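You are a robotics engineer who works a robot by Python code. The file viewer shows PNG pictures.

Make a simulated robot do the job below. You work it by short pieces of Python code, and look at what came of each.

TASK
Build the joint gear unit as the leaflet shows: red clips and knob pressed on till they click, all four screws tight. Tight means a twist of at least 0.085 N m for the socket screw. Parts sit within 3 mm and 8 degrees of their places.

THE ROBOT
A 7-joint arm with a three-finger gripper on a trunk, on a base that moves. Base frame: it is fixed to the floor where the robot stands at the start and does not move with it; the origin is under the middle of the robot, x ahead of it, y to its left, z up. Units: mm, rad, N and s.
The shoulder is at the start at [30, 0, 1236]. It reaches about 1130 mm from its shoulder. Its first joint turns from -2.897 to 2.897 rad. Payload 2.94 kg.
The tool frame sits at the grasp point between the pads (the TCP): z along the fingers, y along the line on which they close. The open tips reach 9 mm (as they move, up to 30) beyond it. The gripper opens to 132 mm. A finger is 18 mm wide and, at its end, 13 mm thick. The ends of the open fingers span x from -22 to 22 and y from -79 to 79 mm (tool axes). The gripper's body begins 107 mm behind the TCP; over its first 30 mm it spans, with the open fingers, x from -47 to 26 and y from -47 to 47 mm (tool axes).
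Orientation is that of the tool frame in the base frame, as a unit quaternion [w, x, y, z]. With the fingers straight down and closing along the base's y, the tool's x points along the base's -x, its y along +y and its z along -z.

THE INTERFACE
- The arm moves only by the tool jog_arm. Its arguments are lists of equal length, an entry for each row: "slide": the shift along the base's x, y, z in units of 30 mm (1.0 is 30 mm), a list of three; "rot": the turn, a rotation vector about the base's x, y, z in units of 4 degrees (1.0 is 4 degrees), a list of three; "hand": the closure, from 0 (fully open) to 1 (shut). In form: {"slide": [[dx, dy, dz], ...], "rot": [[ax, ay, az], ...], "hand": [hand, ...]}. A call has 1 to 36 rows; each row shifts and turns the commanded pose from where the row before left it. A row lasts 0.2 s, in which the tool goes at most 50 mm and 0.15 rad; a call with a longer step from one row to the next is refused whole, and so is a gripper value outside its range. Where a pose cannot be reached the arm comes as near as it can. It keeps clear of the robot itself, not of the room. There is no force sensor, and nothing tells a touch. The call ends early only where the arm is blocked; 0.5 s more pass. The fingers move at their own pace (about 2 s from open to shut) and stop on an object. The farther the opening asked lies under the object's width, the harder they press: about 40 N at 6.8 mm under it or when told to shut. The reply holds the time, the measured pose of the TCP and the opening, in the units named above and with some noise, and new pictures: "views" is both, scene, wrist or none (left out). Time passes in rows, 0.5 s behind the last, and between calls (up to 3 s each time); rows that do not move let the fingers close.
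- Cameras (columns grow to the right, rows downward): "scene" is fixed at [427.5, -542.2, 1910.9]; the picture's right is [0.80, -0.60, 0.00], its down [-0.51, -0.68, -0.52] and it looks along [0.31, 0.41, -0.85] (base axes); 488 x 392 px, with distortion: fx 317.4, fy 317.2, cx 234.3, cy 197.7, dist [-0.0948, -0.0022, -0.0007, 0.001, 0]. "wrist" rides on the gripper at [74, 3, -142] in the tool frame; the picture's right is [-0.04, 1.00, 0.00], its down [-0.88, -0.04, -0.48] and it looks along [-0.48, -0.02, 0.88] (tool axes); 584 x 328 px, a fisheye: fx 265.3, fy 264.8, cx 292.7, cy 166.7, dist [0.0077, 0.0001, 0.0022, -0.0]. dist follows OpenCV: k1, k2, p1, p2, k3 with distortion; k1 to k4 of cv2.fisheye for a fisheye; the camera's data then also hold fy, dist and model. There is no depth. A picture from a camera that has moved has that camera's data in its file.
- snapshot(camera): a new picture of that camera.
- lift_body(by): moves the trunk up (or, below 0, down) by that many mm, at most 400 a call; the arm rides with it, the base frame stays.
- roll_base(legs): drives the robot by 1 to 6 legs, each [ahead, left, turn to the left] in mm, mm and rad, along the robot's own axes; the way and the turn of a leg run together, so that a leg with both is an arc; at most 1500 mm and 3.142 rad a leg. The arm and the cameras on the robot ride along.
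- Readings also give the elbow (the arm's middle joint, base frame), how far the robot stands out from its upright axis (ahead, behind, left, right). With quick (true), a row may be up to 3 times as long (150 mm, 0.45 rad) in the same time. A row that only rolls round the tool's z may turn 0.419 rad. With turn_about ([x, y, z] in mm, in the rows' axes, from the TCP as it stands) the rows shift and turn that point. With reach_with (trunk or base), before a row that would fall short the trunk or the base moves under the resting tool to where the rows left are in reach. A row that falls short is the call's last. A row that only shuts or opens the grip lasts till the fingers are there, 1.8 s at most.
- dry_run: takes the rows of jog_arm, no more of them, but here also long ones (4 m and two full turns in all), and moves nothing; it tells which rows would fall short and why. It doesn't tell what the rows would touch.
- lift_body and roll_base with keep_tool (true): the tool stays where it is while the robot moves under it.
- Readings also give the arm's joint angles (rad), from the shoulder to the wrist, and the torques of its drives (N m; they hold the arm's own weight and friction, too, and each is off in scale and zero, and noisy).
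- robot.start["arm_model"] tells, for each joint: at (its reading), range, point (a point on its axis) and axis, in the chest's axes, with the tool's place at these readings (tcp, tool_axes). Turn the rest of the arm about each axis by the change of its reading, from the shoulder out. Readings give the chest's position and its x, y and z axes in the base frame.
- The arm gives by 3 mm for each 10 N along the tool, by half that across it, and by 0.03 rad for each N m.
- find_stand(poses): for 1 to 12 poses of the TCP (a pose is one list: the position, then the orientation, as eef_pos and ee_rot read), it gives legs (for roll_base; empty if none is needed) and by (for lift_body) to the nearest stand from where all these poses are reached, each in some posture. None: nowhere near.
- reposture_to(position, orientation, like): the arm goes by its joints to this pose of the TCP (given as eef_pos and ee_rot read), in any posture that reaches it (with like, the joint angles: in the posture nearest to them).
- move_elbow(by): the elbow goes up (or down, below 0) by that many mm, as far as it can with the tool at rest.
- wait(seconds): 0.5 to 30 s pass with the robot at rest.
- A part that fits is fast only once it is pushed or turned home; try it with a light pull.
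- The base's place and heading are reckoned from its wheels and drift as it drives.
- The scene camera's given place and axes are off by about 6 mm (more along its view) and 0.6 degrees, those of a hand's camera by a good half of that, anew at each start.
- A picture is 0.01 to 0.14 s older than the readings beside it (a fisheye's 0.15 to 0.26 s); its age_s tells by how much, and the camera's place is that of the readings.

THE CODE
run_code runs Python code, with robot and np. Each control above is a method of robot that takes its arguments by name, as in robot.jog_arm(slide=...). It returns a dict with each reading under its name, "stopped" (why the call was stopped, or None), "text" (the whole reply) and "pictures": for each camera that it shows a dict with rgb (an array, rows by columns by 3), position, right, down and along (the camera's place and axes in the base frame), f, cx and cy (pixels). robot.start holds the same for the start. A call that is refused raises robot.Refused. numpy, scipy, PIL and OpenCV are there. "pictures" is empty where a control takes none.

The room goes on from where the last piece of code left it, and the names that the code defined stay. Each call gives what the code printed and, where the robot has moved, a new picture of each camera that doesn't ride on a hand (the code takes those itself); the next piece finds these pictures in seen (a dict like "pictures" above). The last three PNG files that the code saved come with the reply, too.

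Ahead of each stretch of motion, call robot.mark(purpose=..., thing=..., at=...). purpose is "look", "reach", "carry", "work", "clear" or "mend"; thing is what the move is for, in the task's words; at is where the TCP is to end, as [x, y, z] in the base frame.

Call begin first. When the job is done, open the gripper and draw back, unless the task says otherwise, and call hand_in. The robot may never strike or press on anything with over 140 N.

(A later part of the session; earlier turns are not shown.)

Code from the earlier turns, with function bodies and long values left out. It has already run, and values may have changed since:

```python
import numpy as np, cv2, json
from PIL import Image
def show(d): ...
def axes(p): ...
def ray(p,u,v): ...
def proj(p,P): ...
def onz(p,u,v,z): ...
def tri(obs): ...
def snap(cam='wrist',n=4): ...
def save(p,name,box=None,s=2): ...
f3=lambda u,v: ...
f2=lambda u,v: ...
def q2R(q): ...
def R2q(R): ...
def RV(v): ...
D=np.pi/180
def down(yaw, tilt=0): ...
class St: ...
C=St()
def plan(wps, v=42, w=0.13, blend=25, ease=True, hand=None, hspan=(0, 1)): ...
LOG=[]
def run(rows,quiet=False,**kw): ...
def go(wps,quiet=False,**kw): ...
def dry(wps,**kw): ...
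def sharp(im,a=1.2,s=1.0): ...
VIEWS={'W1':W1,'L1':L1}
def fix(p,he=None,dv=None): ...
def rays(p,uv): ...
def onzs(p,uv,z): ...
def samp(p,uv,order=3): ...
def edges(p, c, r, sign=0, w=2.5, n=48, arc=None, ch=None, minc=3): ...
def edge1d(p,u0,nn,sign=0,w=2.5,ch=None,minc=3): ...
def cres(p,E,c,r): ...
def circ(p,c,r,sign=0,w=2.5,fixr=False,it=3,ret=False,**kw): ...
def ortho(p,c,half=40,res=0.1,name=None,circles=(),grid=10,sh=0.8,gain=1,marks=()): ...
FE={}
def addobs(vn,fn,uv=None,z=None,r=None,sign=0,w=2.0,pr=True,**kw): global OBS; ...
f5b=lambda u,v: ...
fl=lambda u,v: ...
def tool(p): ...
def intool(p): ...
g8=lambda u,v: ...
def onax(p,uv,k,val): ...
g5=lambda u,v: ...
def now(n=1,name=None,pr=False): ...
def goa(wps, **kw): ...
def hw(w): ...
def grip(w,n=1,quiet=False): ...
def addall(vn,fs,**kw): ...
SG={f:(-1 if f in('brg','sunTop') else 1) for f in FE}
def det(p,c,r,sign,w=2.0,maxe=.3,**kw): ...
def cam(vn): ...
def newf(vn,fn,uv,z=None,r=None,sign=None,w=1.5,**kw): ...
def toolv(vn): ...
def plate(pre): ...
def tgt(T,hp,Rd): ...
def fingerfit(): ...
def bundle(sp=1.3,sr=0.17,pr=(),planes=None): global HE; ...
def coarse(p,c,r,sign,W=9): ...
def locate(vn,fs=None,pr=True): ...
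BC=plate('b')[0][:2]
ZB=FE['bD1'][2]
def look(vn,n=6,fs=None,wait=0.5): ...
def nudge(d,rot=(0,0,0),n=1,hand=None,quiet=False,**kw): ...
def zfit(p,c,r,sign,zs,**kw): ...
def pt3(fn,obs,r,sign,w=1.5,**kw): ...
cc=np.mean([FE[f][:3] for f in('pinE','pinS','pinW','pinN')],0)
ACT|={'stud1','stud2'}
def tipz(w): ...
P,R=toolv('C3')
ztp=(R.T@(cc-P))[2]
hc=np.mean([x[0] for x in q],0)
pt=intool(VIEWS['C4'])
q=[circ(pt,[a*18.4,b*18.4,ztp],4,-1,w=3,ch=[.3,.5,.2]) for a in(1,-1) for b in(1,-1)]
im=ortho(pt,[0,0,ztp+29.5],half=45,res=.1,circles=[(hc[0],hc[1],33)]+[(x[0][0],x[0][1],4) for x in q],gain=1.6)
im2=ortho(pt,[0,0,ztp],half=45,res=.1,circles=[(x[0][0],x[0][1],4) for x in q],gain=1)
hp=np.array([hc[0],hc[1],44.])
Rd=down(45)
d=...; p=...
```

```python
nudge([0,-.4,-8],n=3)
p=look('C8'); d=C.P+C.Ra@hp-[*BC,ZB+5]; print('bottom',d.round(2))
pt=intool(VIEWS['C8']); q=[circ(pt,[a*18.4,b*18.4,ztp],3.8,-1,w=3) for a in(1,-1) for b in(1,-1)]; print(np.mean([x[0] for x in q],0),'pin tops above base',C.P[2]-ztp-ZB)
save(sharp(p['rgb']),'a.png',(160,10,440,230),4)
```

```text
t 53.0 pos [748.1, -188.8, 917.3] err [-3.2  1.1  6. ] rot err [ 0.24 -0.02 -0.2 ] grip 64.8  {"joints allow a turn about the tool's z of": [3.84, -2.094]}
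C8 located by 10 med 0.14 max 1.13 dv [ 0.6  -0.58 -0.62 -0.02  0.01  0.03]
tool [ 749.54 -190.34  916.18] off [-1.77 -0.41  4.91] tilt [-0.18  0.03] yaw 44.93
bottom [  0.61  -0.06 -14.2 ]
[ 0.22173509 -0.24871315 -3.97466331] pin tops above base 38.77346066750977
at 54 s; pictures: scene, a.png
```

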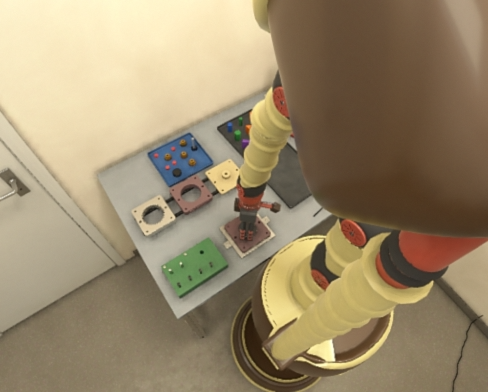

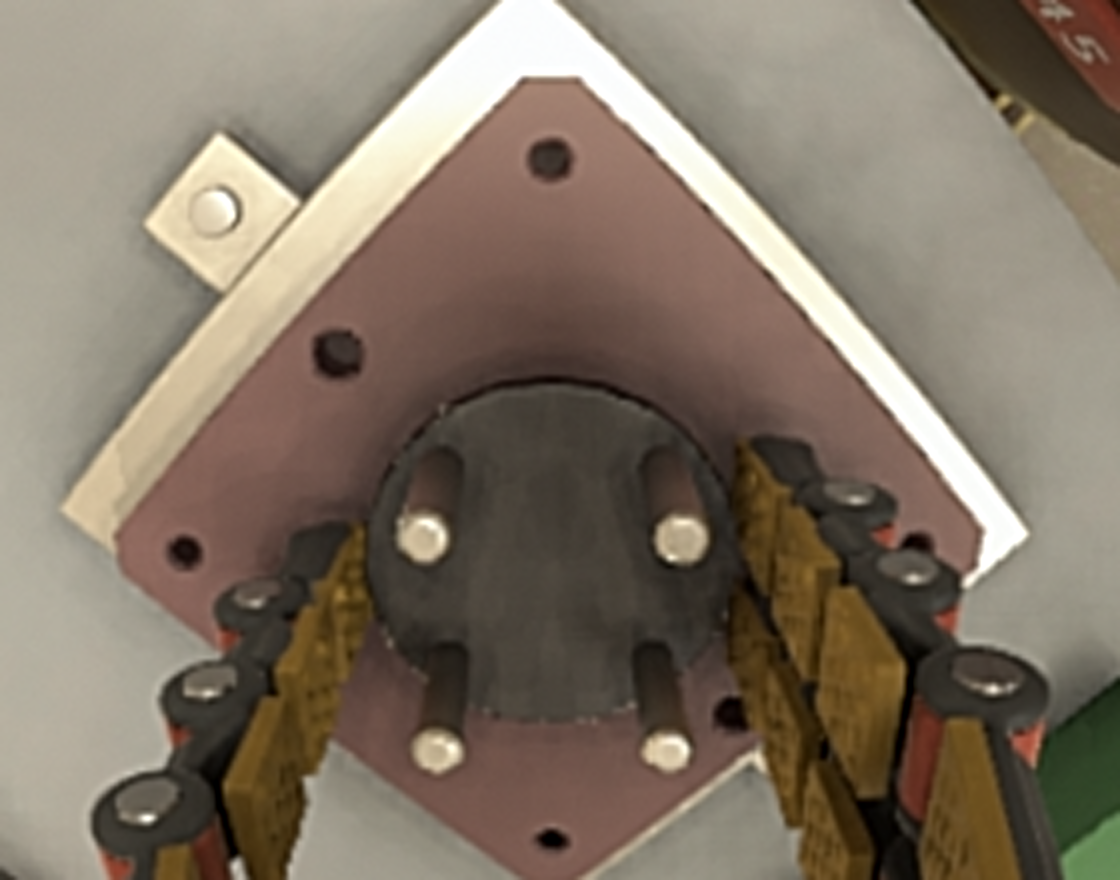

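```python
robot.mark(purpose='clear',thing='carrier',at=[*BC,965])
run(dict(slide=[[0,0,3/30],[0,0,0]],rot=[[0,0,0]]*2,hand=[C.h,hw(76)]),quiet=True)
C.e=np.array([-1.8,-1,2.0])
robot.mark(purpose='reach',thing='dowel pin',at=[490,-171,945])
goa([([749.5,-190,975],down(45)),([491,-172,990],down(105))],hand=hw(22),blend=25,hspan=(0.3,1))
p=look('D1'); save(p,'a.png',None,3)
```

```text
t 54.5 pos [747.7, -189.2, 916.5] err [-3.6  0.7  2.2] rot err [ 0.04 -0.19 -0.19] grip 76.3  {"joints allow a turn about the tool's z of": [3.84, -2.094]}
t 57.2 pos [490.3, -169.8, 989.6] err [-2.5  1.2  1.6] rot err [ 0.17 -0.32 -0.16] grip 22.5  {"joints allow a turn about the tool's z of": [4.189, -1.745]}
D1 located by 4 med 0.1 max 0.25 dv [ 0.21 -0.81  0.56 -0.07 -0.19  0.02]
tool [ 490.61 -171.51  989.44] off [-2.19 -0.51  1.44] tilt [ 0.4  -0.01] yaw 104.63
at 58 s; pictures: scene, a.png
```

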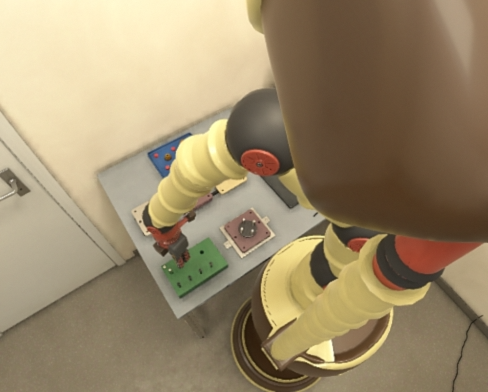

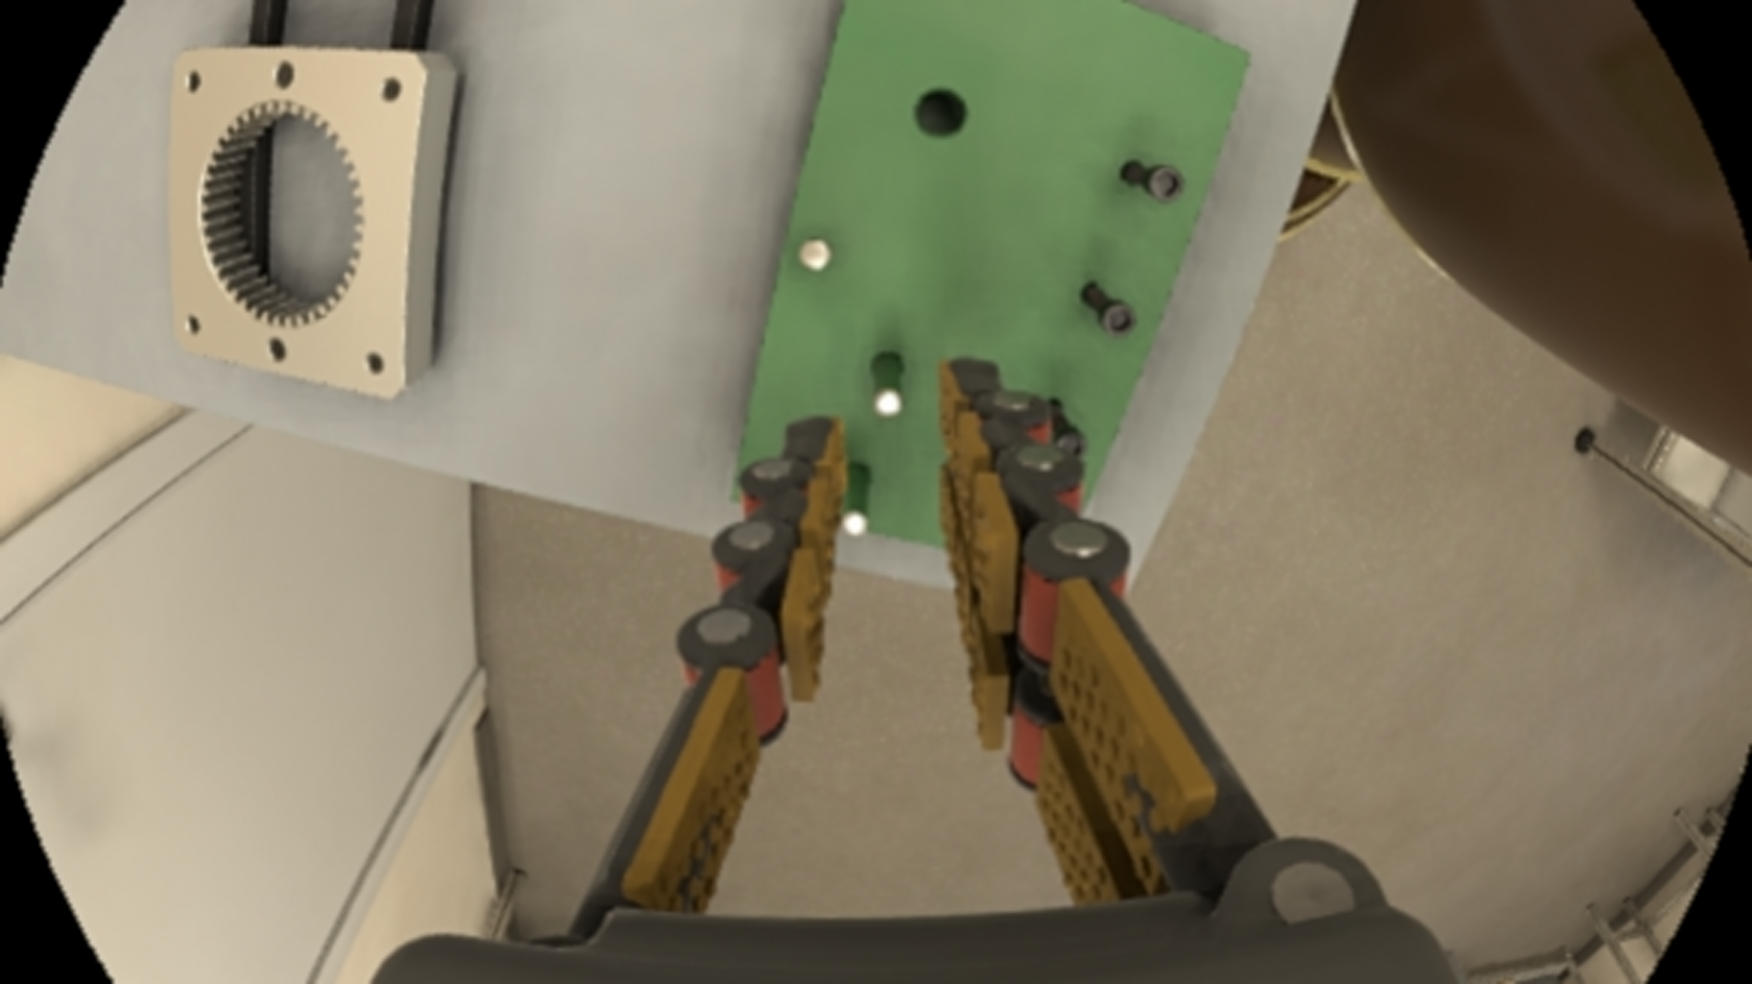

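```python
rx=plate('rg')[0]; R2=RV([0,0,rx[2]*D])[:2,:2]
for k,s in {'B':(1,-1),'C':(-1,1),'E':(-1,-1)}.items():
    FE['rg'+k]=np.r_[rx[:2]+R2@(np.array(s)*49.05),FE['rgD1'][2],3.4]; SG['rg'+k]=1; ACT.add('rg'+k)
for f in('rgD1','rgD2','spD1','spD2','cvD1','cvD2'): FE[f][3]=4.3
for v in('W1','T1','B1','C1','C2','D1'): locate(v,[f for f in ACT if f!='pinE'])
pt3('dw1',[('D1',f3(888,402)),('W1',f5b(1025,395))],3.7,-1,maxe=.4)
pt3('dw2',[('D1',f3(855,523)),('W1',f5b(1072,410))],3.7,-1,maxe=.4)
for v in('D1','C1','C2'):
    for f,uv0 in (('sc1',[567,-229,922]),('sc2',[526.4,-227.5,922])):
        u=proj(cam(v),uv0)[0]; newf(v,f,u,z=922,r=2.9,sign=1,w=1.5,maxe=.5)
bundle(pr=['dw1','dw2','sc1','sc2','stud1','stud2','rgA','rgB','rgC','rgE','rgD1','rgD2','pinE','pinW','bD1'])
d1=cam('D1')
for z in (893,894,895): print(z,circ(d1,[*cc[:2],z],7,1))
a=ortho(d1,[510,-190,894],half=80,res=.17); b=ortho(d1,[510,-190,922],half=80,res=.17); Image.fromarray(np.hstack([a,b])).save('a.png')
ortho(d1,[*plate('rg')[0][:2],FE['rgD1'][2]],half=65,res=.13,name='b.png')
```

```text
W1 located by 20 med 0.1 max 0.29 dv [-1.34 -0.69 -0.14  0.06 -0.16  0.03]
T1 located by 11 med 0.06 max 0.23 dv [-1.35 -1.22 -0.15  0.02 -0.06  0.09]
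B1 located by 22 med 0.05 max 0.47 dv [ 1.74  1.38 -0.01  0.29 -0.07  0.01]
C1 located by 21 med 0.15 max 0.26 dv [ 1.29 -0.9  -0.06 -0.18  0.06  0.  ]
C2 located by 14 med 0.11 max 0.38 dv [ 1.45 -2.41 -0.97  0.03 -0.04  0.16]
D1 located by 7 med 0.09 max 0.16 dv [-0.06 -0.8   0.55 -0.07 -0.26  0.  ]
D1 dw1 [ 488.68 -171.15  924.03] 3.13 0.19
W1 dw1 [ 489.1  -170.77  924.03] 3.69 0.14
=> dw1 [ 488.62 -170.96  923.74] [0.26 0.1 ]
D1 dw2 [ 449.02 -169.55  924.72] 3.28 0.2
W1 dw2 [ 449.67 -169.3   924.72] 3.36 0.13
=> dw2 [ 448.75 -169.42  924.16] [0.2  0.08]
D1 sc1 [ 567.37 -230.16  922.  ] 3.09 0.29
D1 sc2 [ 526.72 -228.75  922.  ] 3.1 0.14
C1 sc1 [ 566.51 -229.08  922.  ] 3.18 0.17
C1 sc2 [ 525.69 -227.7   922.  ] 3.01 0.19
C2 sc1 [ 566.48 -229.22  922.  ] 3.18 0.32
C2 sc2 [ 525.61 -227.66  922.  ] 3.1 0.42
HE [-2.87 -4.04 -2.68  0.05 -0.13 -0.06] sd [0.05 0.06 0.08] med px 0.074 dv rms [0.73 0.91 0.66 0.11 0.08 0.07] bad [(('B1', 'rgE'), 0.47)]
dw1 [ 488.54 -169.48  924.71    3.7 ] n 2 max 0.02
dw2 [ 449.03 -167.78  925.3     3.7 ] n 2 max 0.05
sc1 [ 566.62 -227.69  924.75    3.09] n 3 max 0.12
sc2 [ 526.6  -226.06  925.02    3.1 ] n 3 max 0.17
stud1 [ 520.2  -140.55  896.82    4.  ] n 5 max 0.15
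stud2 [ 439.71 -137.3   896.26    4.  ] n 3 max 0.15
rgA [559.   106.83 891.16   3.4 ] n 15 max 0.33
rgB [555.09   9.1  891.15   3.4 ] n 3 max 0.03
rgC [461.26 110.62 891.18   3.4 ] n 5 max 0.31
rgE [457.36  12.92 891.13   3.4 ] n 5 max 0.47
rgD1 [560.07  57.88 891.16   4.3 ] n 13 max 0.15
rgD2 [456.39  61.85 891.18   4.3 ] n 5 max 0.22
pinE [ 594.91 -168.58  929.32    3.7 ] n 3 max 0.1
pinW [ 542.97 -166.71  929.24    3.7 ] n 3 max 0.08
bD1 [ 800.54 -191.85  881.83    4.6 ] n 9 max 0.2
893 (array([ 568.98631901, -167.55957953,  893.        ]), np.float64(7.272787945241185), 0.22, 48)
894 (array([ 568.95605023, -167.4887829 ,  894.        ]), np.float64(7.239378492483317), 0.22, 48)
895 (array([ 568.94287164, -167.41765589,  895.        ]), np.float64(7.209729504985711), 0.22, 48)
at 58 s; pictures: a.png, b.png
```

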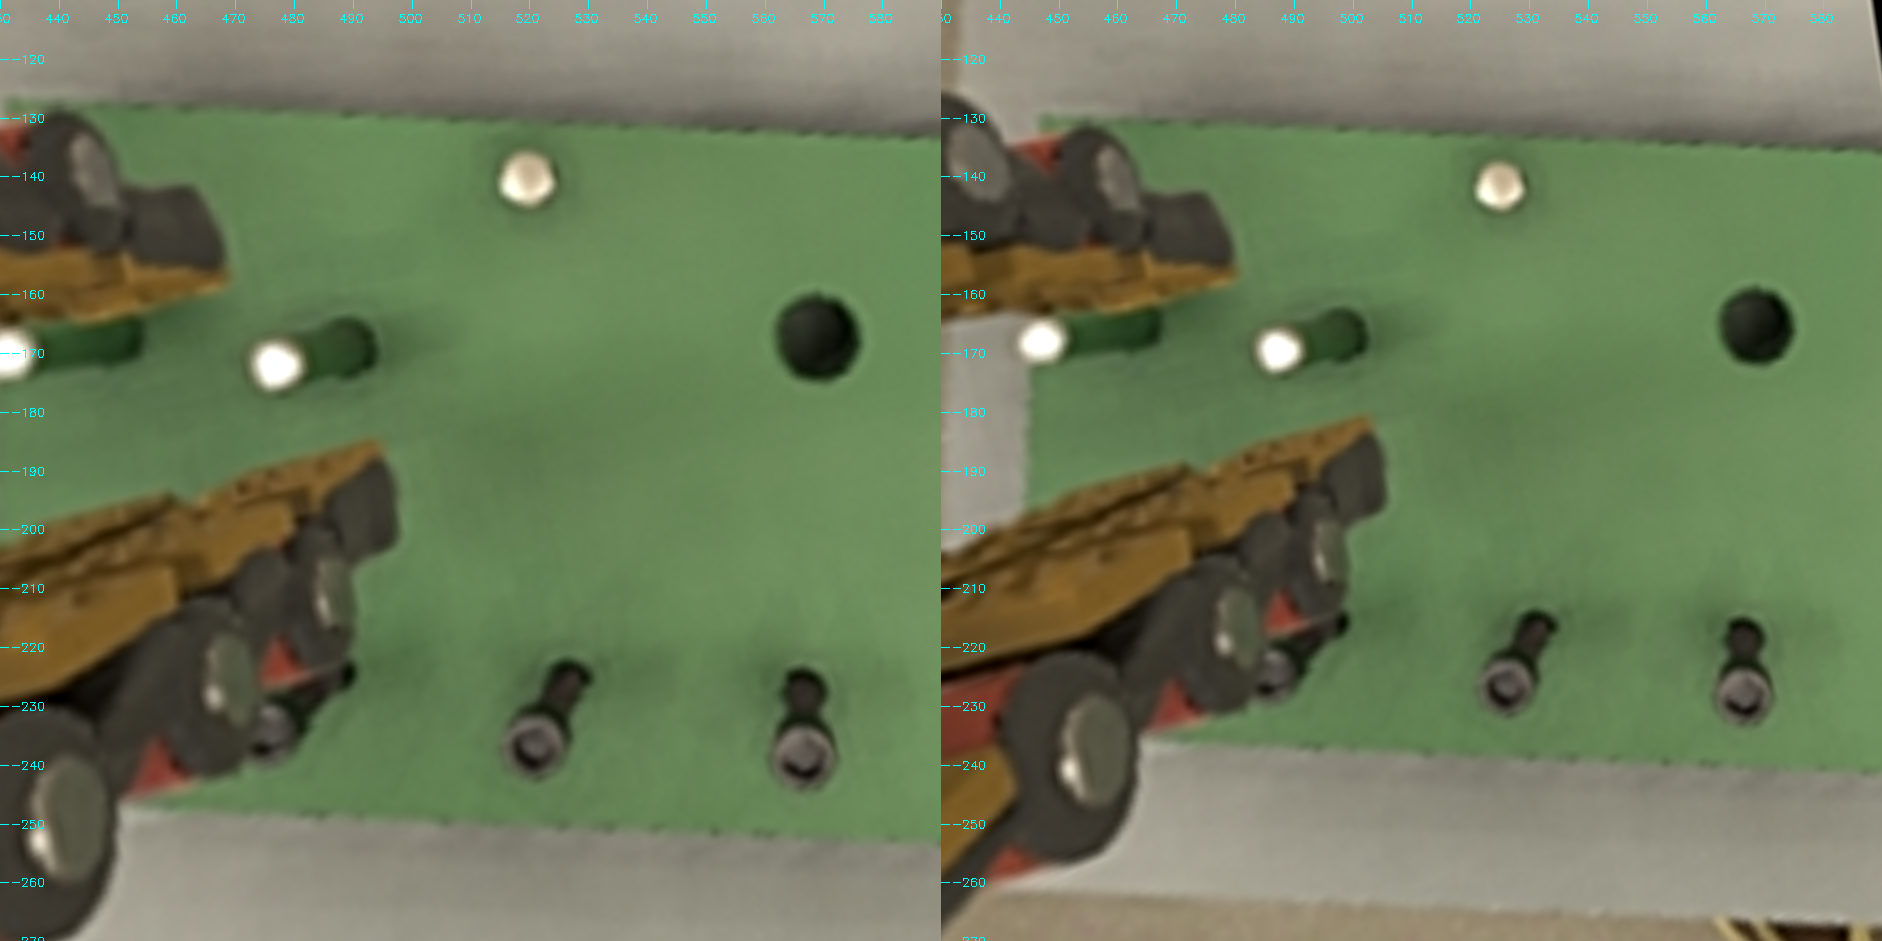

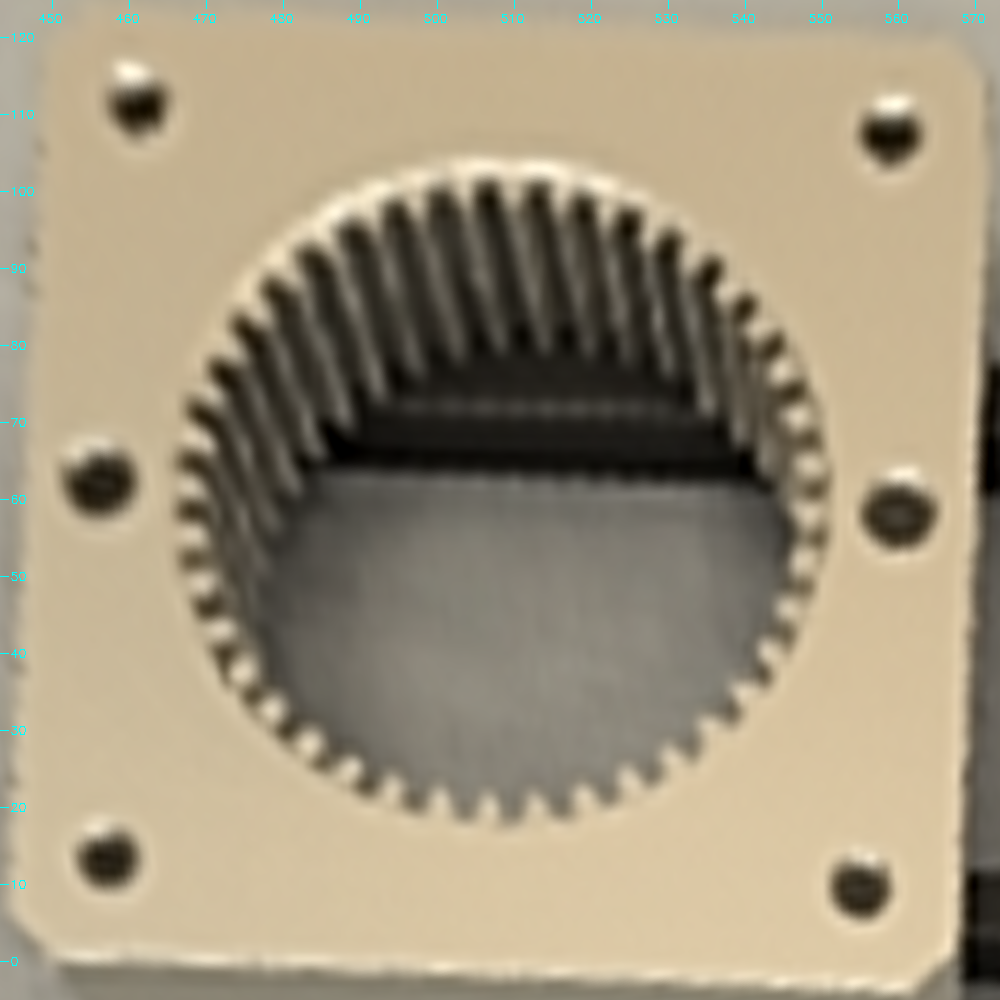

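```python
BC=plate('b')[0][:2]; BYAW=plate('b')[0][2]; ZB=FE['bD1'][2]; print(plate('b'),ZB); ZG=895
newf('D1','ghole',proj(cam('D1'),[569,-167.5,895])[0],z=895,r=7.2,sign=1)
ACT|={'sc1','sc2','ghole'}
def sync(vn):
    P,R=toolv(vn); C.P=P; C.Ra=R; C.e=P-C.p; C.eR=R@C.R.T
sync('D1')
Rd=down(105); T=tgt(FE['dw1'][:3],np.array([6.3,0,8.]),Rd)
goa([(T+[0,0,25],Rd),(T,Rd)],v=25,blend=10)
p=look('D2')
def intl(X): return C.Ra.T@(np.array(X)-C.P)
c_=circ(p,FE['dw1'][:3],3.7,-1,w=2.5); print(c_, intl(c_[0]).round(2), intl(FE['dw1'][:3]).round(2))
save(sharp(p['rgb']),'a.png',(240,90,360,210),8)
```

```text
(array([ 748.43204223, -189.75272907,   -2.1882027 ,   49.04371124,   52.22118105]), np.float64(0.13165983202736697)) 881.8256205207587
D1 ghole [ 568.95 -167.42  895.  ] 7.21 0.22
t 59.0 pos [483.4, -170.8, 933.8] err [-2.1  1.3  2.2] rot err [-0.08 -0.08 -0.03] grip 22.5  {"joints allow a turn about the tool's z of": [4.189, -1.745]}
D2 located by 8 med 0.1 max 0.15 dv [ 1.26 -1.36 -0.89 -0.05 -0.04 -0.06]
tool [ 482.9  -171.68  933.83] off [-2.58  0.37  2.2 ] tilt [-0.38 -0.09] yaw 105.29
(array([ 488.41260184, -169.74791968,  924.70984692]), np.float64(2.9806888471824227), 0.19, 48) [ 5.89 -0.41  9.08] [ 6.08 -0.63  9.08]
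at 60 s; pictures: scene, a.png
```

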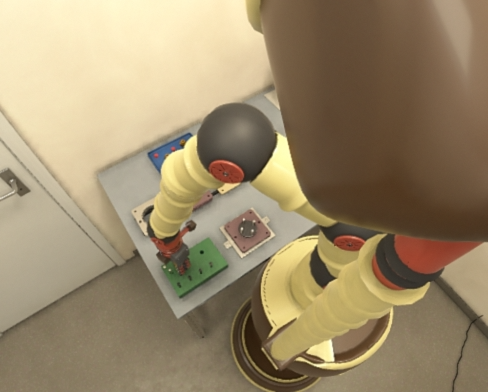

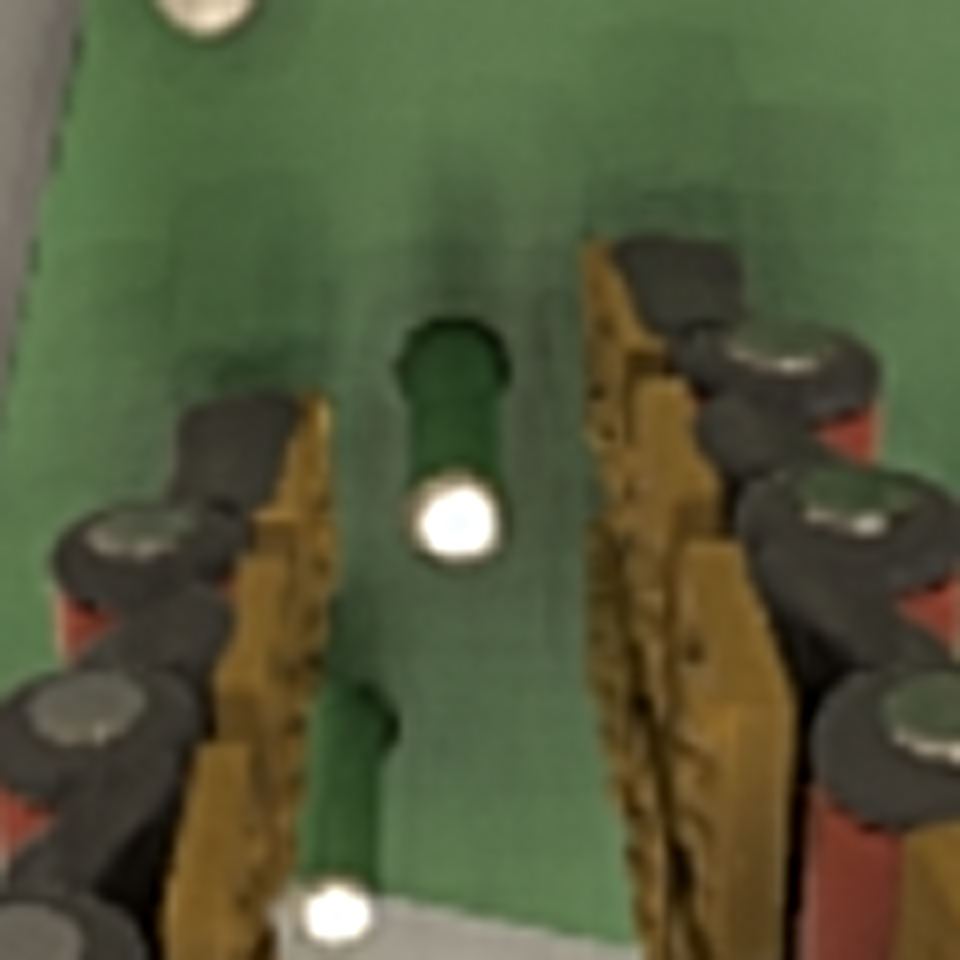

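```python
grip(0)
p=look('D3',wait=0)
c_=circ(p,FE['dw1'][:3],3.,-1,w=2.5); print(c_, intl(c_[0]).round(2))
save(sharp(p['rgb']),'a.png',(240,90,360,210),8)
```

```text
t 60.7 pos [482.8, -171.4, 932.8] err [-2.7  0.7  1.2] rot err [-0.08 -0.08 -0.03] grip 7.8  {"joints allow a turn about the tool's z of": [4.189, -1.745]}
D3 located by 9 med 0.05 max 0.16 dv [ 1.44 -1.08 -0.66 -0.1  -0.   -0.06]
tool [ 483.3  -171.33  933.97] off [-2.17  0.72  2.35] tilt [-0.37 -0.19] yaw 105.29
(array([ 488.63590768, -169.81957323,  924.70984692]), np.float64(2.789738599399606), 0.25, 48) [ 5.61 -0.07  9.22]
at 61 s; pictures: scene, a.png
```

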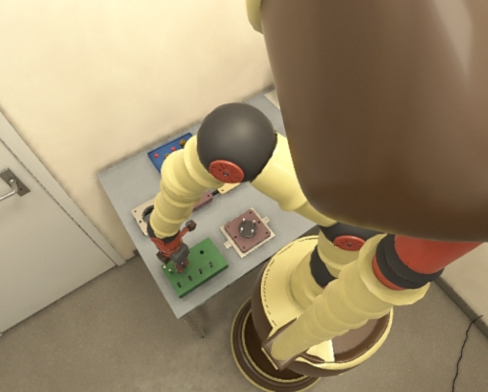

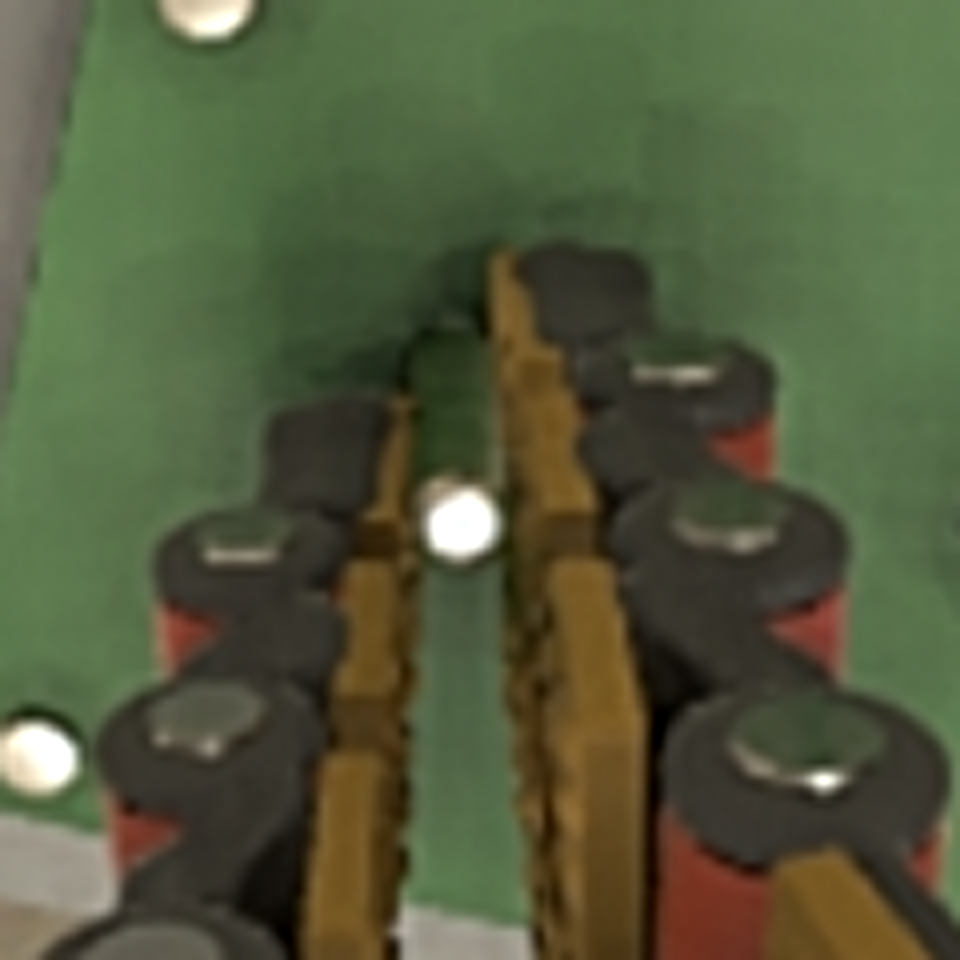

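```python
print('hole',circ(cam('D2'),[488.6,-169.5,895],4.8,1,w=1.5,arc=[(-85,115)]))
H1=FE['bD1'][:3].copy(); H2=FE['bD2'][:3].copy()
hp=np.array([5.8,-0.07,66.]); T=tgt(H1+[0,0,25],hp,Rd)
robot.mark(purpose='carry',thing='dowel pin',at=list(T-[0,0,35]))
goa([([C.P[0],C.P[1],1012],Rd),([T[0],T[1],1012],Rd),(T,Rd)],v=38,blend=25)
p=look('D4'); save(p,'b.png',None,2)
save(sharp(p['rgb']),'a.png',(240,60,360,190),8)
```

```text
hole (array([ 489.27286612, -169.42844338,  895.        ]), np.float64(5.303838379933998), 0.13, 27)
t 64.3 pos [795.3, -193.0, 971.0] err [-1.8  1.1  0.5] rot err [-0.11 -0.03 -0.33] grip 7.8  {"joints allow a turn about the tool's z of": [4.887, -0.873]}
D4 located by 22 med 0.11 max 0.37 dv [ 0.85 -0.94  0.47 -0.03  0.02 -0.05]
tool [ 794.96 -194.35  971.67] off [-2.17 -0.21  1.2 ] tilt [-0.01  0.07] yaw 104.81
at 65 s; pictures: scene, b.png, a.png
```

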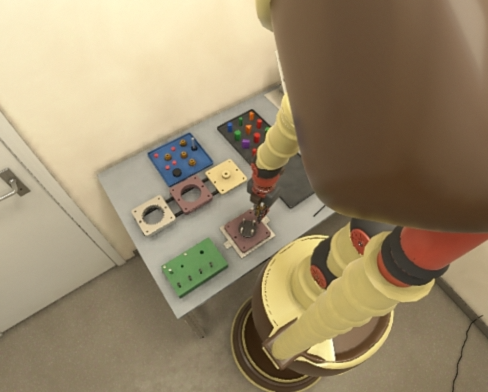

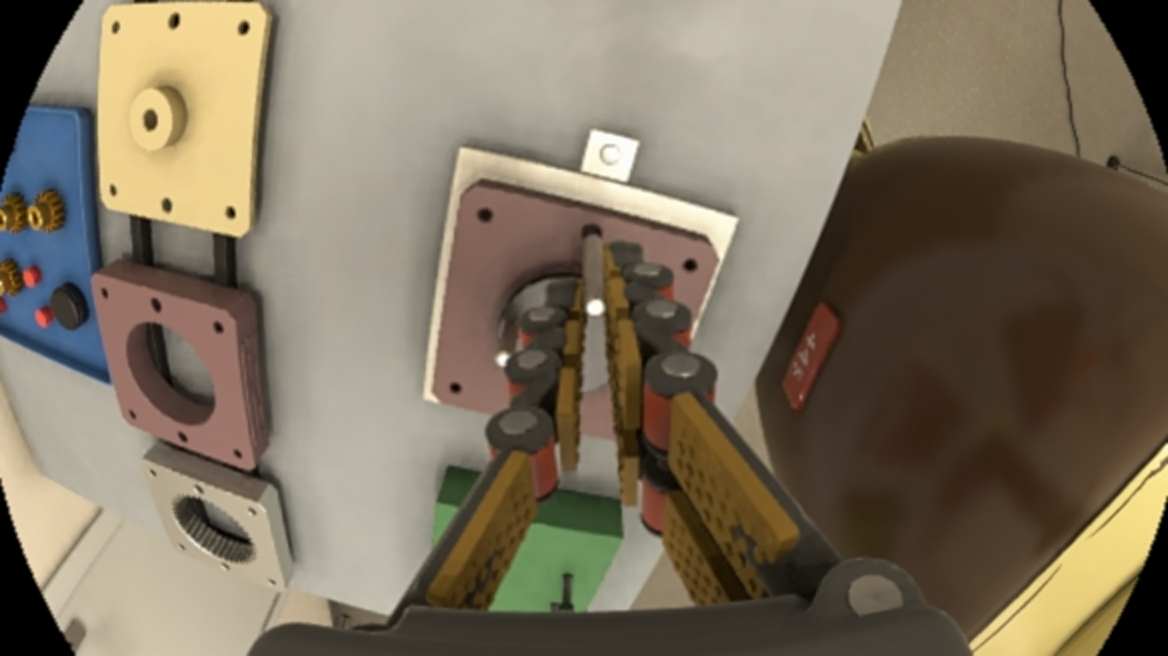

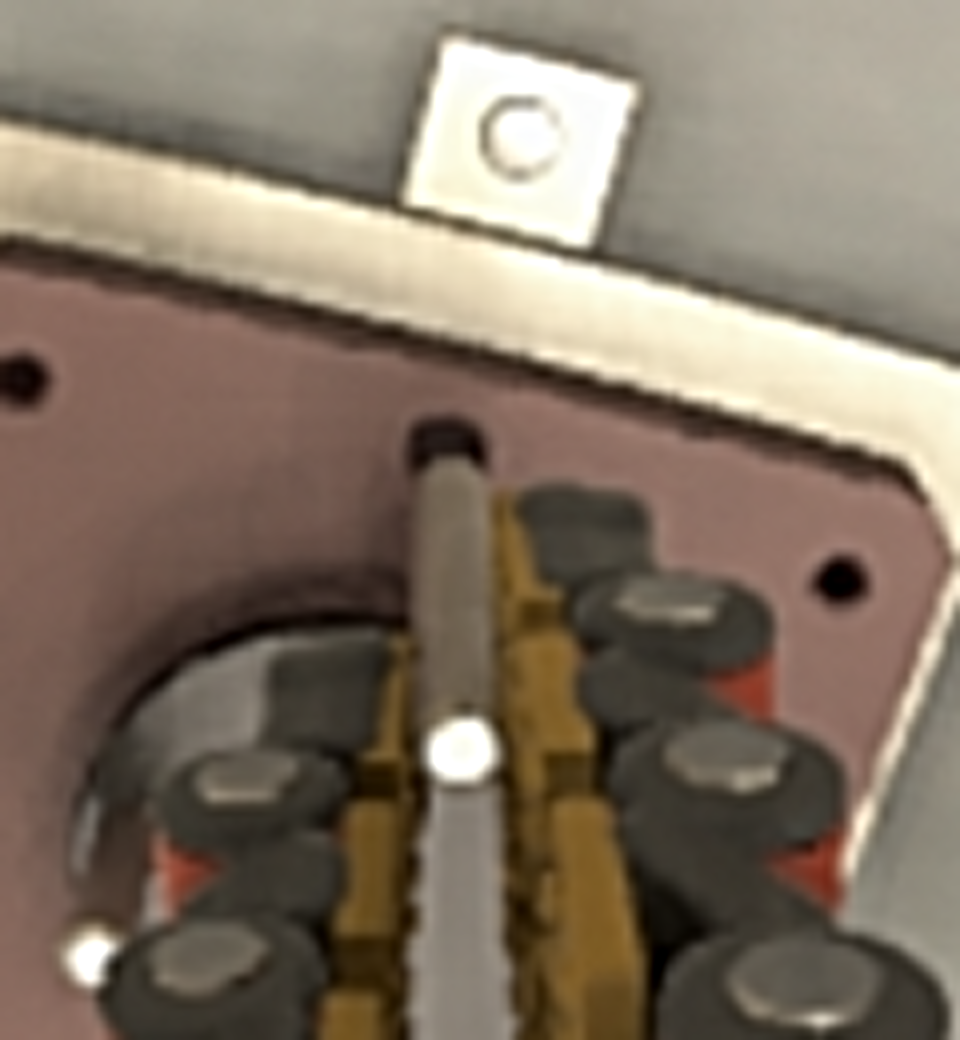

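```python
pt=intool(VIEWS['D4']); top=circ(pt,[5.6,0,9.2],3,-1)[0]; print(top)
for z in (66,69,72,75): print(z,circ(pt,[5.8,0,z],4,-1,w=2.5,fixr=True,arc=[(-70,71)],n=24))
def sides(pt,x,zs,r=4,y0=0,sign=0,w=1.5):
    o=[]
    for z in zs:
        ys=[]
        for s in(-1,1):
            u=proj(pt,[[x,y0+s*r,z],[x,y0+s*(r+.1),z]]); n=u[1]-u[0]; n/=np.linalg.norm(n)
            e=edge1d(pt,u[:1],n[None],sign,w,minc=1); ys.append(onax(pt,e[0],0,x)[1] if len(e) else np.nan)
        o.append((z,round(np.mean(ys),2),round(ys[1]-ys[0],2)))
    return np.array(o)
print(sides(pt,5.8,[45,50,55,60,65]))
print('hole in tool',intl(H1).round(2))
```

```text
[ 6.86786011 -0.0927087   9.2       ]
66 (array([ 9.02188065, -0.25267965, 66.        ]), 4, 0.43, 10)
69 (array([ 8.07174301, -0.24738812, 69.        ]), 4, 0.38, 10)
72 (array([ 7.13145636, -0.27290885, 72.        ]), 4, 0.35, 10)
75 (array([ 6.21192029, -0.2527519 , 75.        ]), 4, 0.32, 10)
[[45.   -0.68  7.7 ]
 [50.   -0.62  8.  ]
 [55.   -0.55  7.84]
 [60.   -0.32  7.68]
 [65.   -0.33  7.84]]
hole in tool [ 6.03 -0.88 89.85]
at 65 s; pictures: none, as the robot has not moved
```

```python
hp=np.array([6.5,-0.27,75.])
def err(T,hp): 
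    d=C.P+C.Ra@hp-np.array(T); print('  err',d.round(2),'tool axes',(C.Ra.T@d).round(2)); return d
d=err(H1,hp); nudge(-d+[0,0,2],n=2,quiet=True)
p=look('D5'); d=err(H1,hp)
save(sharp(p['rgb']),'a.png',(240,60,360,190),8)
```

```text
err [ 0.61 -0.48 14.85] tool axes [  0.47   0.61 -14.85]
t 65.8 pos [794.6, -191.4, 961.1] err [-1.9  2.3  3.5] rot err [-0.11 -0.03 -0.33] grip 7.8  {"joints allow a turn about the tool's z of": [4.887, -0.873]}
D5 located by 21 med 0.08 max 0.25 dv [ 1.22  0.8  -0.16 -0.11  0.08  0.01]
tool [ 795.33 -193.57  960.04] off [-1.19  0.08  2.42] tilt [-0.06 -0.05] yaw 104.86
  err [0.91 0.15 3.21] tool axes [ 0.92  0.09 -3.21]
at 66 s; pictures: scene, a.png
```

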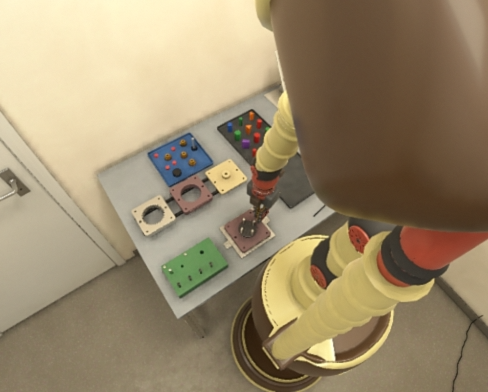

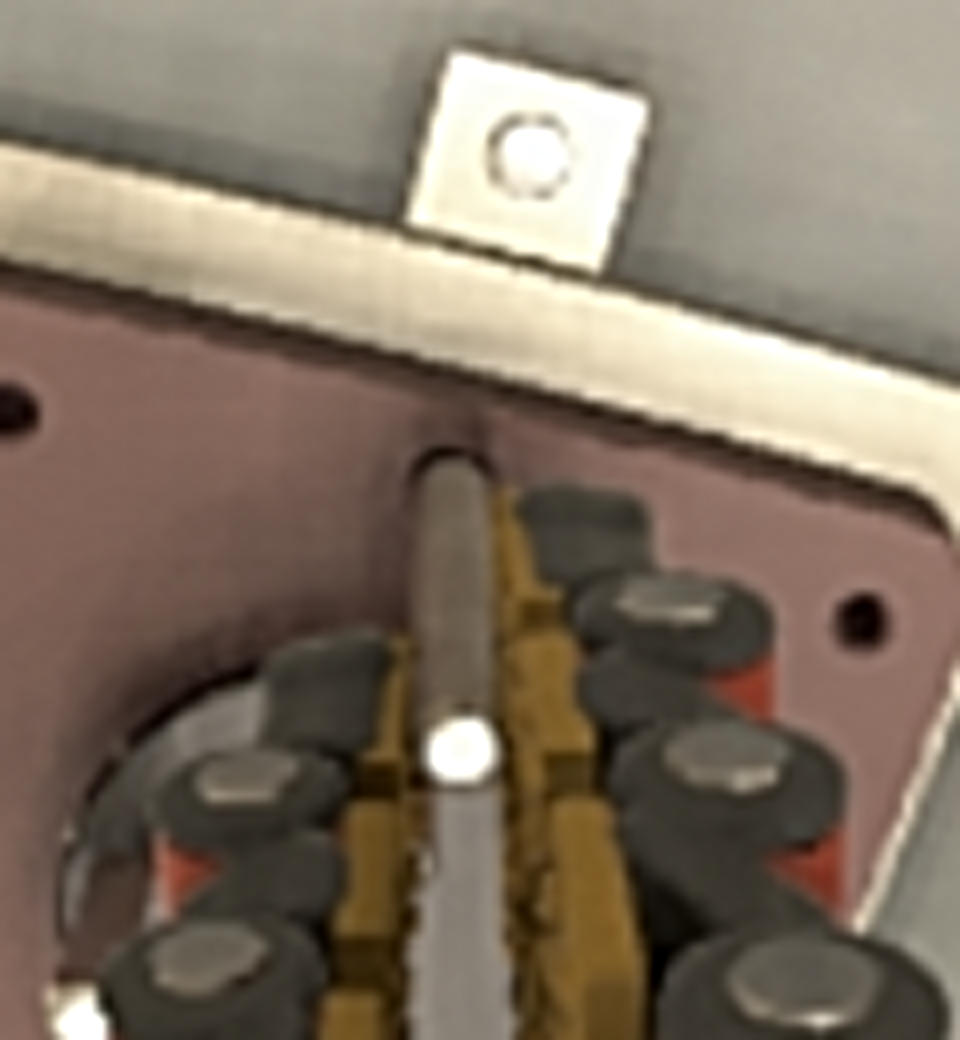

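```python
robot.mark(purpose='work',thing='dowel pin',at=[795,-193.5,945])
run(dict(slide=(np.array([[-1.0,-.15,-2.5],[0,0,-3],[0,0,-3]])/30).tolist(),rot=[[0,0,0]]*3,hand=[C.h]*3),quiet=True)
p=look('D6'); d=err(H1,hp); print(circ(intool(VIEWS['D6']),top,3,-1))
```

```text
t 67.3 pos [793.7, -192.8, 951.0] err [-1.8  1.   1.9] rot err [-0.22 -0.05 -0.33] grip 7.8  {"joints allow a turn about the tool's z of": [4.887, -1.047]}
D6 located by 21 med 0.08 max 0.3 dv [ 0.15  0.82 -0.78 -0.02  0.07 -0.02]
tool [ 794.14 -193.36  951.6 ] off [-1.39  0.44  2.48] tilt [-0.03 -0.12] yaw 104.88
  err [-0.24  0.27 -5.23] tool axes [-0.16 -0.33  5.23]
(array([ 6.87659634, -0.10676105,  9.2       ]), np.float64(2.7496416227043454), 0.15, 48)
at 68 s; pictures: scene
```

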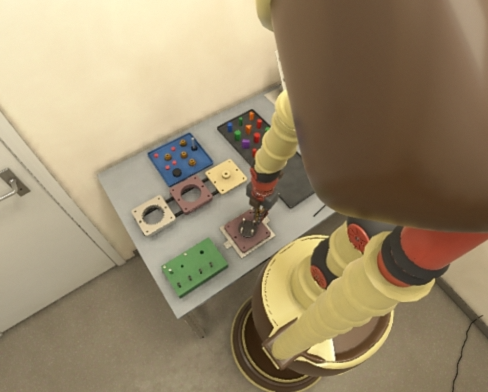

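```python
def run_quiet(d,n): return nudge(d,n=n,quiet=True)
_run=run
def run(rows,quiet=False,**kw):
    N=len(rows['hand'])
    for a in range(0,N,36):
        part={k:v[a:a+36] for k,v in rows.items()}
        r=robot.jog_arm(**part,**kw)
        for s_,o_ in zip(part['slide'],part['rot']):
            C.p=C.p+np.array(s_)*30; C.R=RV(np.array(o_)*4*D)@C.R
        C.h=part['hand'][-1]; C.last=r
        e=np.array(r['eef_pos'])-C.p
        LOG.append((C.p.copy(),C.R.copy(),r))
        extra={k:v for k,v in r.items() if k not in ('stopped','text','pictures','clock','eef_pos','ee_rot','grip_width','joint angles','joint torques','elbow','trunk travel left (down, up)','robot x, y, heading','stands out','chest position','chest axes',"joints allow a turn about the tool's z of")}
        if not quiet or r['stopped'] or extra: print('t',r['clock'],'pos',r['eef_pos'],'err',e.round(1),'grip',r['grip_width'],'tq',r['joint torques'],r['stopped'] or '',extra or '')
        if r['stopped']: raise RuntimeError(r['text'])
    return r
nudge([0,0,-12],n=3)
p=look('D7'); d=err(H1,hp); print(circ(intool(VIEWS['D7']),top,3,-1))
```

```text
t 68.6 pos [794.3, -193.8, 943.5] err [-1.2  0.   6.4] grip 7.8 tq [-0.71, -10.22, -10.39, -5.04, 0.0, -0.58, -0.04]  
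D7 located by 21 med 0.11 max 0.19 dv [ 0.44  0.12 -0.4  -0.09  0.1  -0.02]
tool [ 794.04 -192.92  944.85] off [-1.48  0.88  7.73] tilt [ 0.1  -0.21] yaw 104.83
  err [ -0.16   0.58 -11.97] tool axes [-0.02 -0.65 11.97]
(array([ 6.87109593, -0.14404536,  9.2       ]), np.float64(2.744223995530942), 0.17, 48)
at 69 s; pictures: scene
```

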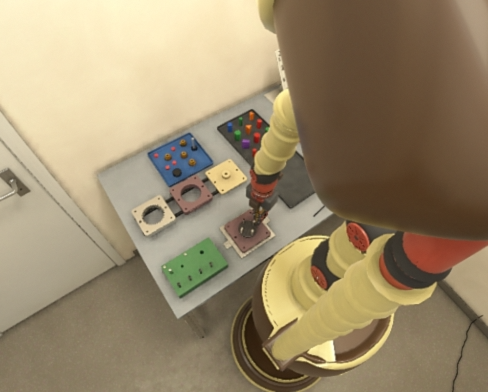

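```python
nudge([0,0,-4],n=1)
p=look('D8',wait=0); d=err(H1,hp); print(circ(intool(VIEWS['D8']),top,3,-1))
nudge([0,0,11.5],n=3)
p=look('D9'); d=err(H1,hp); print(circ(intool(VIEWS['D9']),top,3,-1))
```

```text
t 69.7 pos [793.7, -191.3, 944.5] err [-1.8  2.5 11.4] grip 7.8 tq [-0.85, -8.76, -8.73, -4.48, 0.08, -1.44, -0.1]  
D8 located by 22 med 0.11 max 0.26 dv [ 1.26 -1.17  0.06 -0.13  0.19  0.05]
tool [ 794.21 -192.61  944.65] off [-1.31  1.19 11.53] tilt [ 0.16 -0.26] yaw 104.8
  err [  0.09   0.82 -12.16] tool axes [ 0.28 -0.83 12.16]
(array([ 6.92750056, -0.20561548,  9.2       ]), np.float64(2.7380454312734517), 0.19, 48)
t 71.4 pos [793.8, -193.3, 947.6] err [-1.7  0.5  3. ] grip 7.8 tq [-1.21, -14.6, -12.95, -5.16, 0.24, 0.3, -0.09]  
D9 located by 22 med 0.09 max 0.63 dv [ 0.42 -0.24  0.37 -0.07  0.01 -0.  ]
tool [ 794.   -193.76  947.2 ] off [-1.52  0.04  2.57] tilt [0.13 0.06] yaw 104.86
  err [-0.16  0.1  -9.61] tool axes [-0.16 -0.13  9.61]
(array([ 6.87786945, -0.1420958 ,  9.2       ]), np.float64(2.7346240265630644), 0.18, 48)
at 72 s; pictures: scene
```

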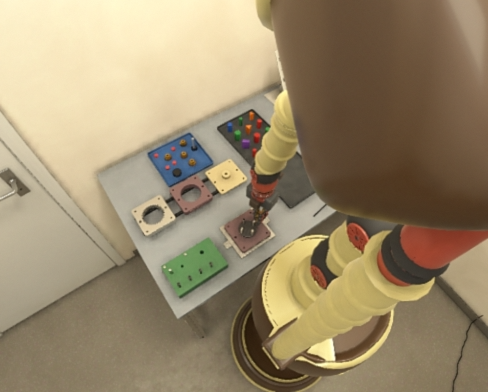

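```python
run(dict(slide=[[0,0,-3/30],[0,0,0]],rot=[[0,0,0]]*2,hand=[C.h,hw(22)]),quiet=True)
robot.mark(purpose='reach',thing='second dowel pin',at=[443,-169,933])
C.e=np.array([-2.3,0.3,2.2])
T=tgt(FE['dw2'][:3],np.array([6.3,0,8.5]),Rd)
goa([([794,-193.7,990],Rd),([T[0],T[1],985],Rd),([T[0],T[1],950],Rd)],v=42,blend=25)
p=look('E1'); print(circ(p,FE['dw2'][:3],3.,-1,w=2.5)); d=err(FE['dw2'][:3],np.array([6.3,0,8.5]))
save(p,'a.png',None,2)
```

```text
t 75.7 pos [443.8, -169.7, 948.8] err [-1.4  0.   1. ] grip 22.4 tq [-0.63, -22.93, -16.53, -7.37, 0.1, 0.01, -0.04]  
E1 located by 6 med 0.06 max 0.11 dv [ 0.29  0.71 -0.83 -0.13 -0.01 -0.06]
tool [ 442.79 -169.74  949.07] off [-2.46 -0.03  1.27] tilt [ 0.06 -0.23] yaw 105.2
(array([ 448.61706389, -167.87427815,  925.30187846]), np.float64(2.975652321555117), 0.39, 48)
  err [-0.16 -0.34 15.27] tool axes [ -0.24   0.35 -15.27]
at 76 s; pictures: scene, a.png
```

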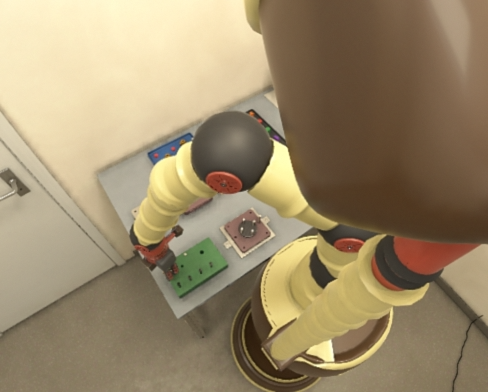

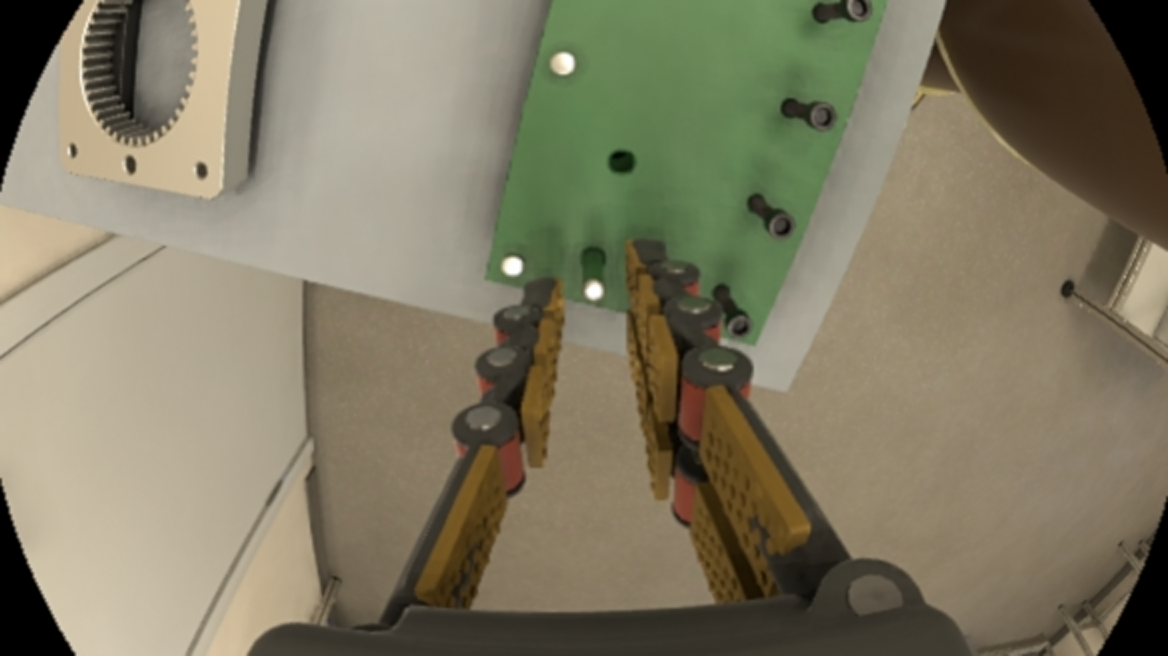

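```python
nudge([-0.1,0.3,-15.5],n=2,quiet=True)
p=look('E2',wait=0); c_=circ(p,FE['dw2'][:3],3.,-1,w=2.5); x_=intl(c_[0]); print(c_,x_.round(2))
if abs(x_[0]-6.3)>0.8: nudge(C.Ra@np.array([x_[0]-6.3,x_[1],0]),quiet=True); p=look('E2b'); x_=intl(circ(p,FE['dw2'][:3],3.,-1,w=2.5)[0]); print(x_)
assert abs(x_[0]-6.3)<1.0
grip(0)
p=look('E3',wait=0); c_=circ(p,FE['dw2'][:3],3.,-1,w=2.5); top=intl(c_[0]); print(top.round(2))
save(sharp(p['rgb']),'a.png',(240,90,360,210),8)
```

```text
E2 located by 6 med 0.1 max 0.2 dv [ 0.35  1.34  0.28 -0.2  -0.12 -0.05]
tool [ 441.52 -169.3   933.45] off [-3.63  0.11  1.15] tilt [ 0.17 -0.27] yaw 105.18
(array([ 448.58108312, -167.89955627,  925.30187846]), np.float64(2.895206287419624), 0.19, 48) [7.17 0.45 8.17]
E2b located by 6 med 0.09 max 0.13 dv [ 0.23  0.23  0.09 -0.19  0.03 -0.04]
tool [ 442.76 -169.69  934.19] off [-3.34 -0.07  1.89] tilt [-0.01 -0.26] yaw 105.18
[ 6.04154395 -0.14997859  8.88089424]
t 79.6 pos [443.6, -169.1, 933.8] err [-2.5  0.5  1.5] grip 7.4 tq [-0.44, -23.13, -16.52, -7.58, 0.05, 0.08, -0.01]  
E3 located by 6 med 0.1 max 0.13 dv [-0.26  0.   -0.11 -0.22 -0.15 -0.2 ]
tool [ 443.1  -169.38  933.7 ] off [-3.01  0.25  1.4 ] tilt [-0.16 -0.  ] yaw 105.19
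[ 5.48 -0.14  8.38]
at 80 s; pictures: scene, a.png
```

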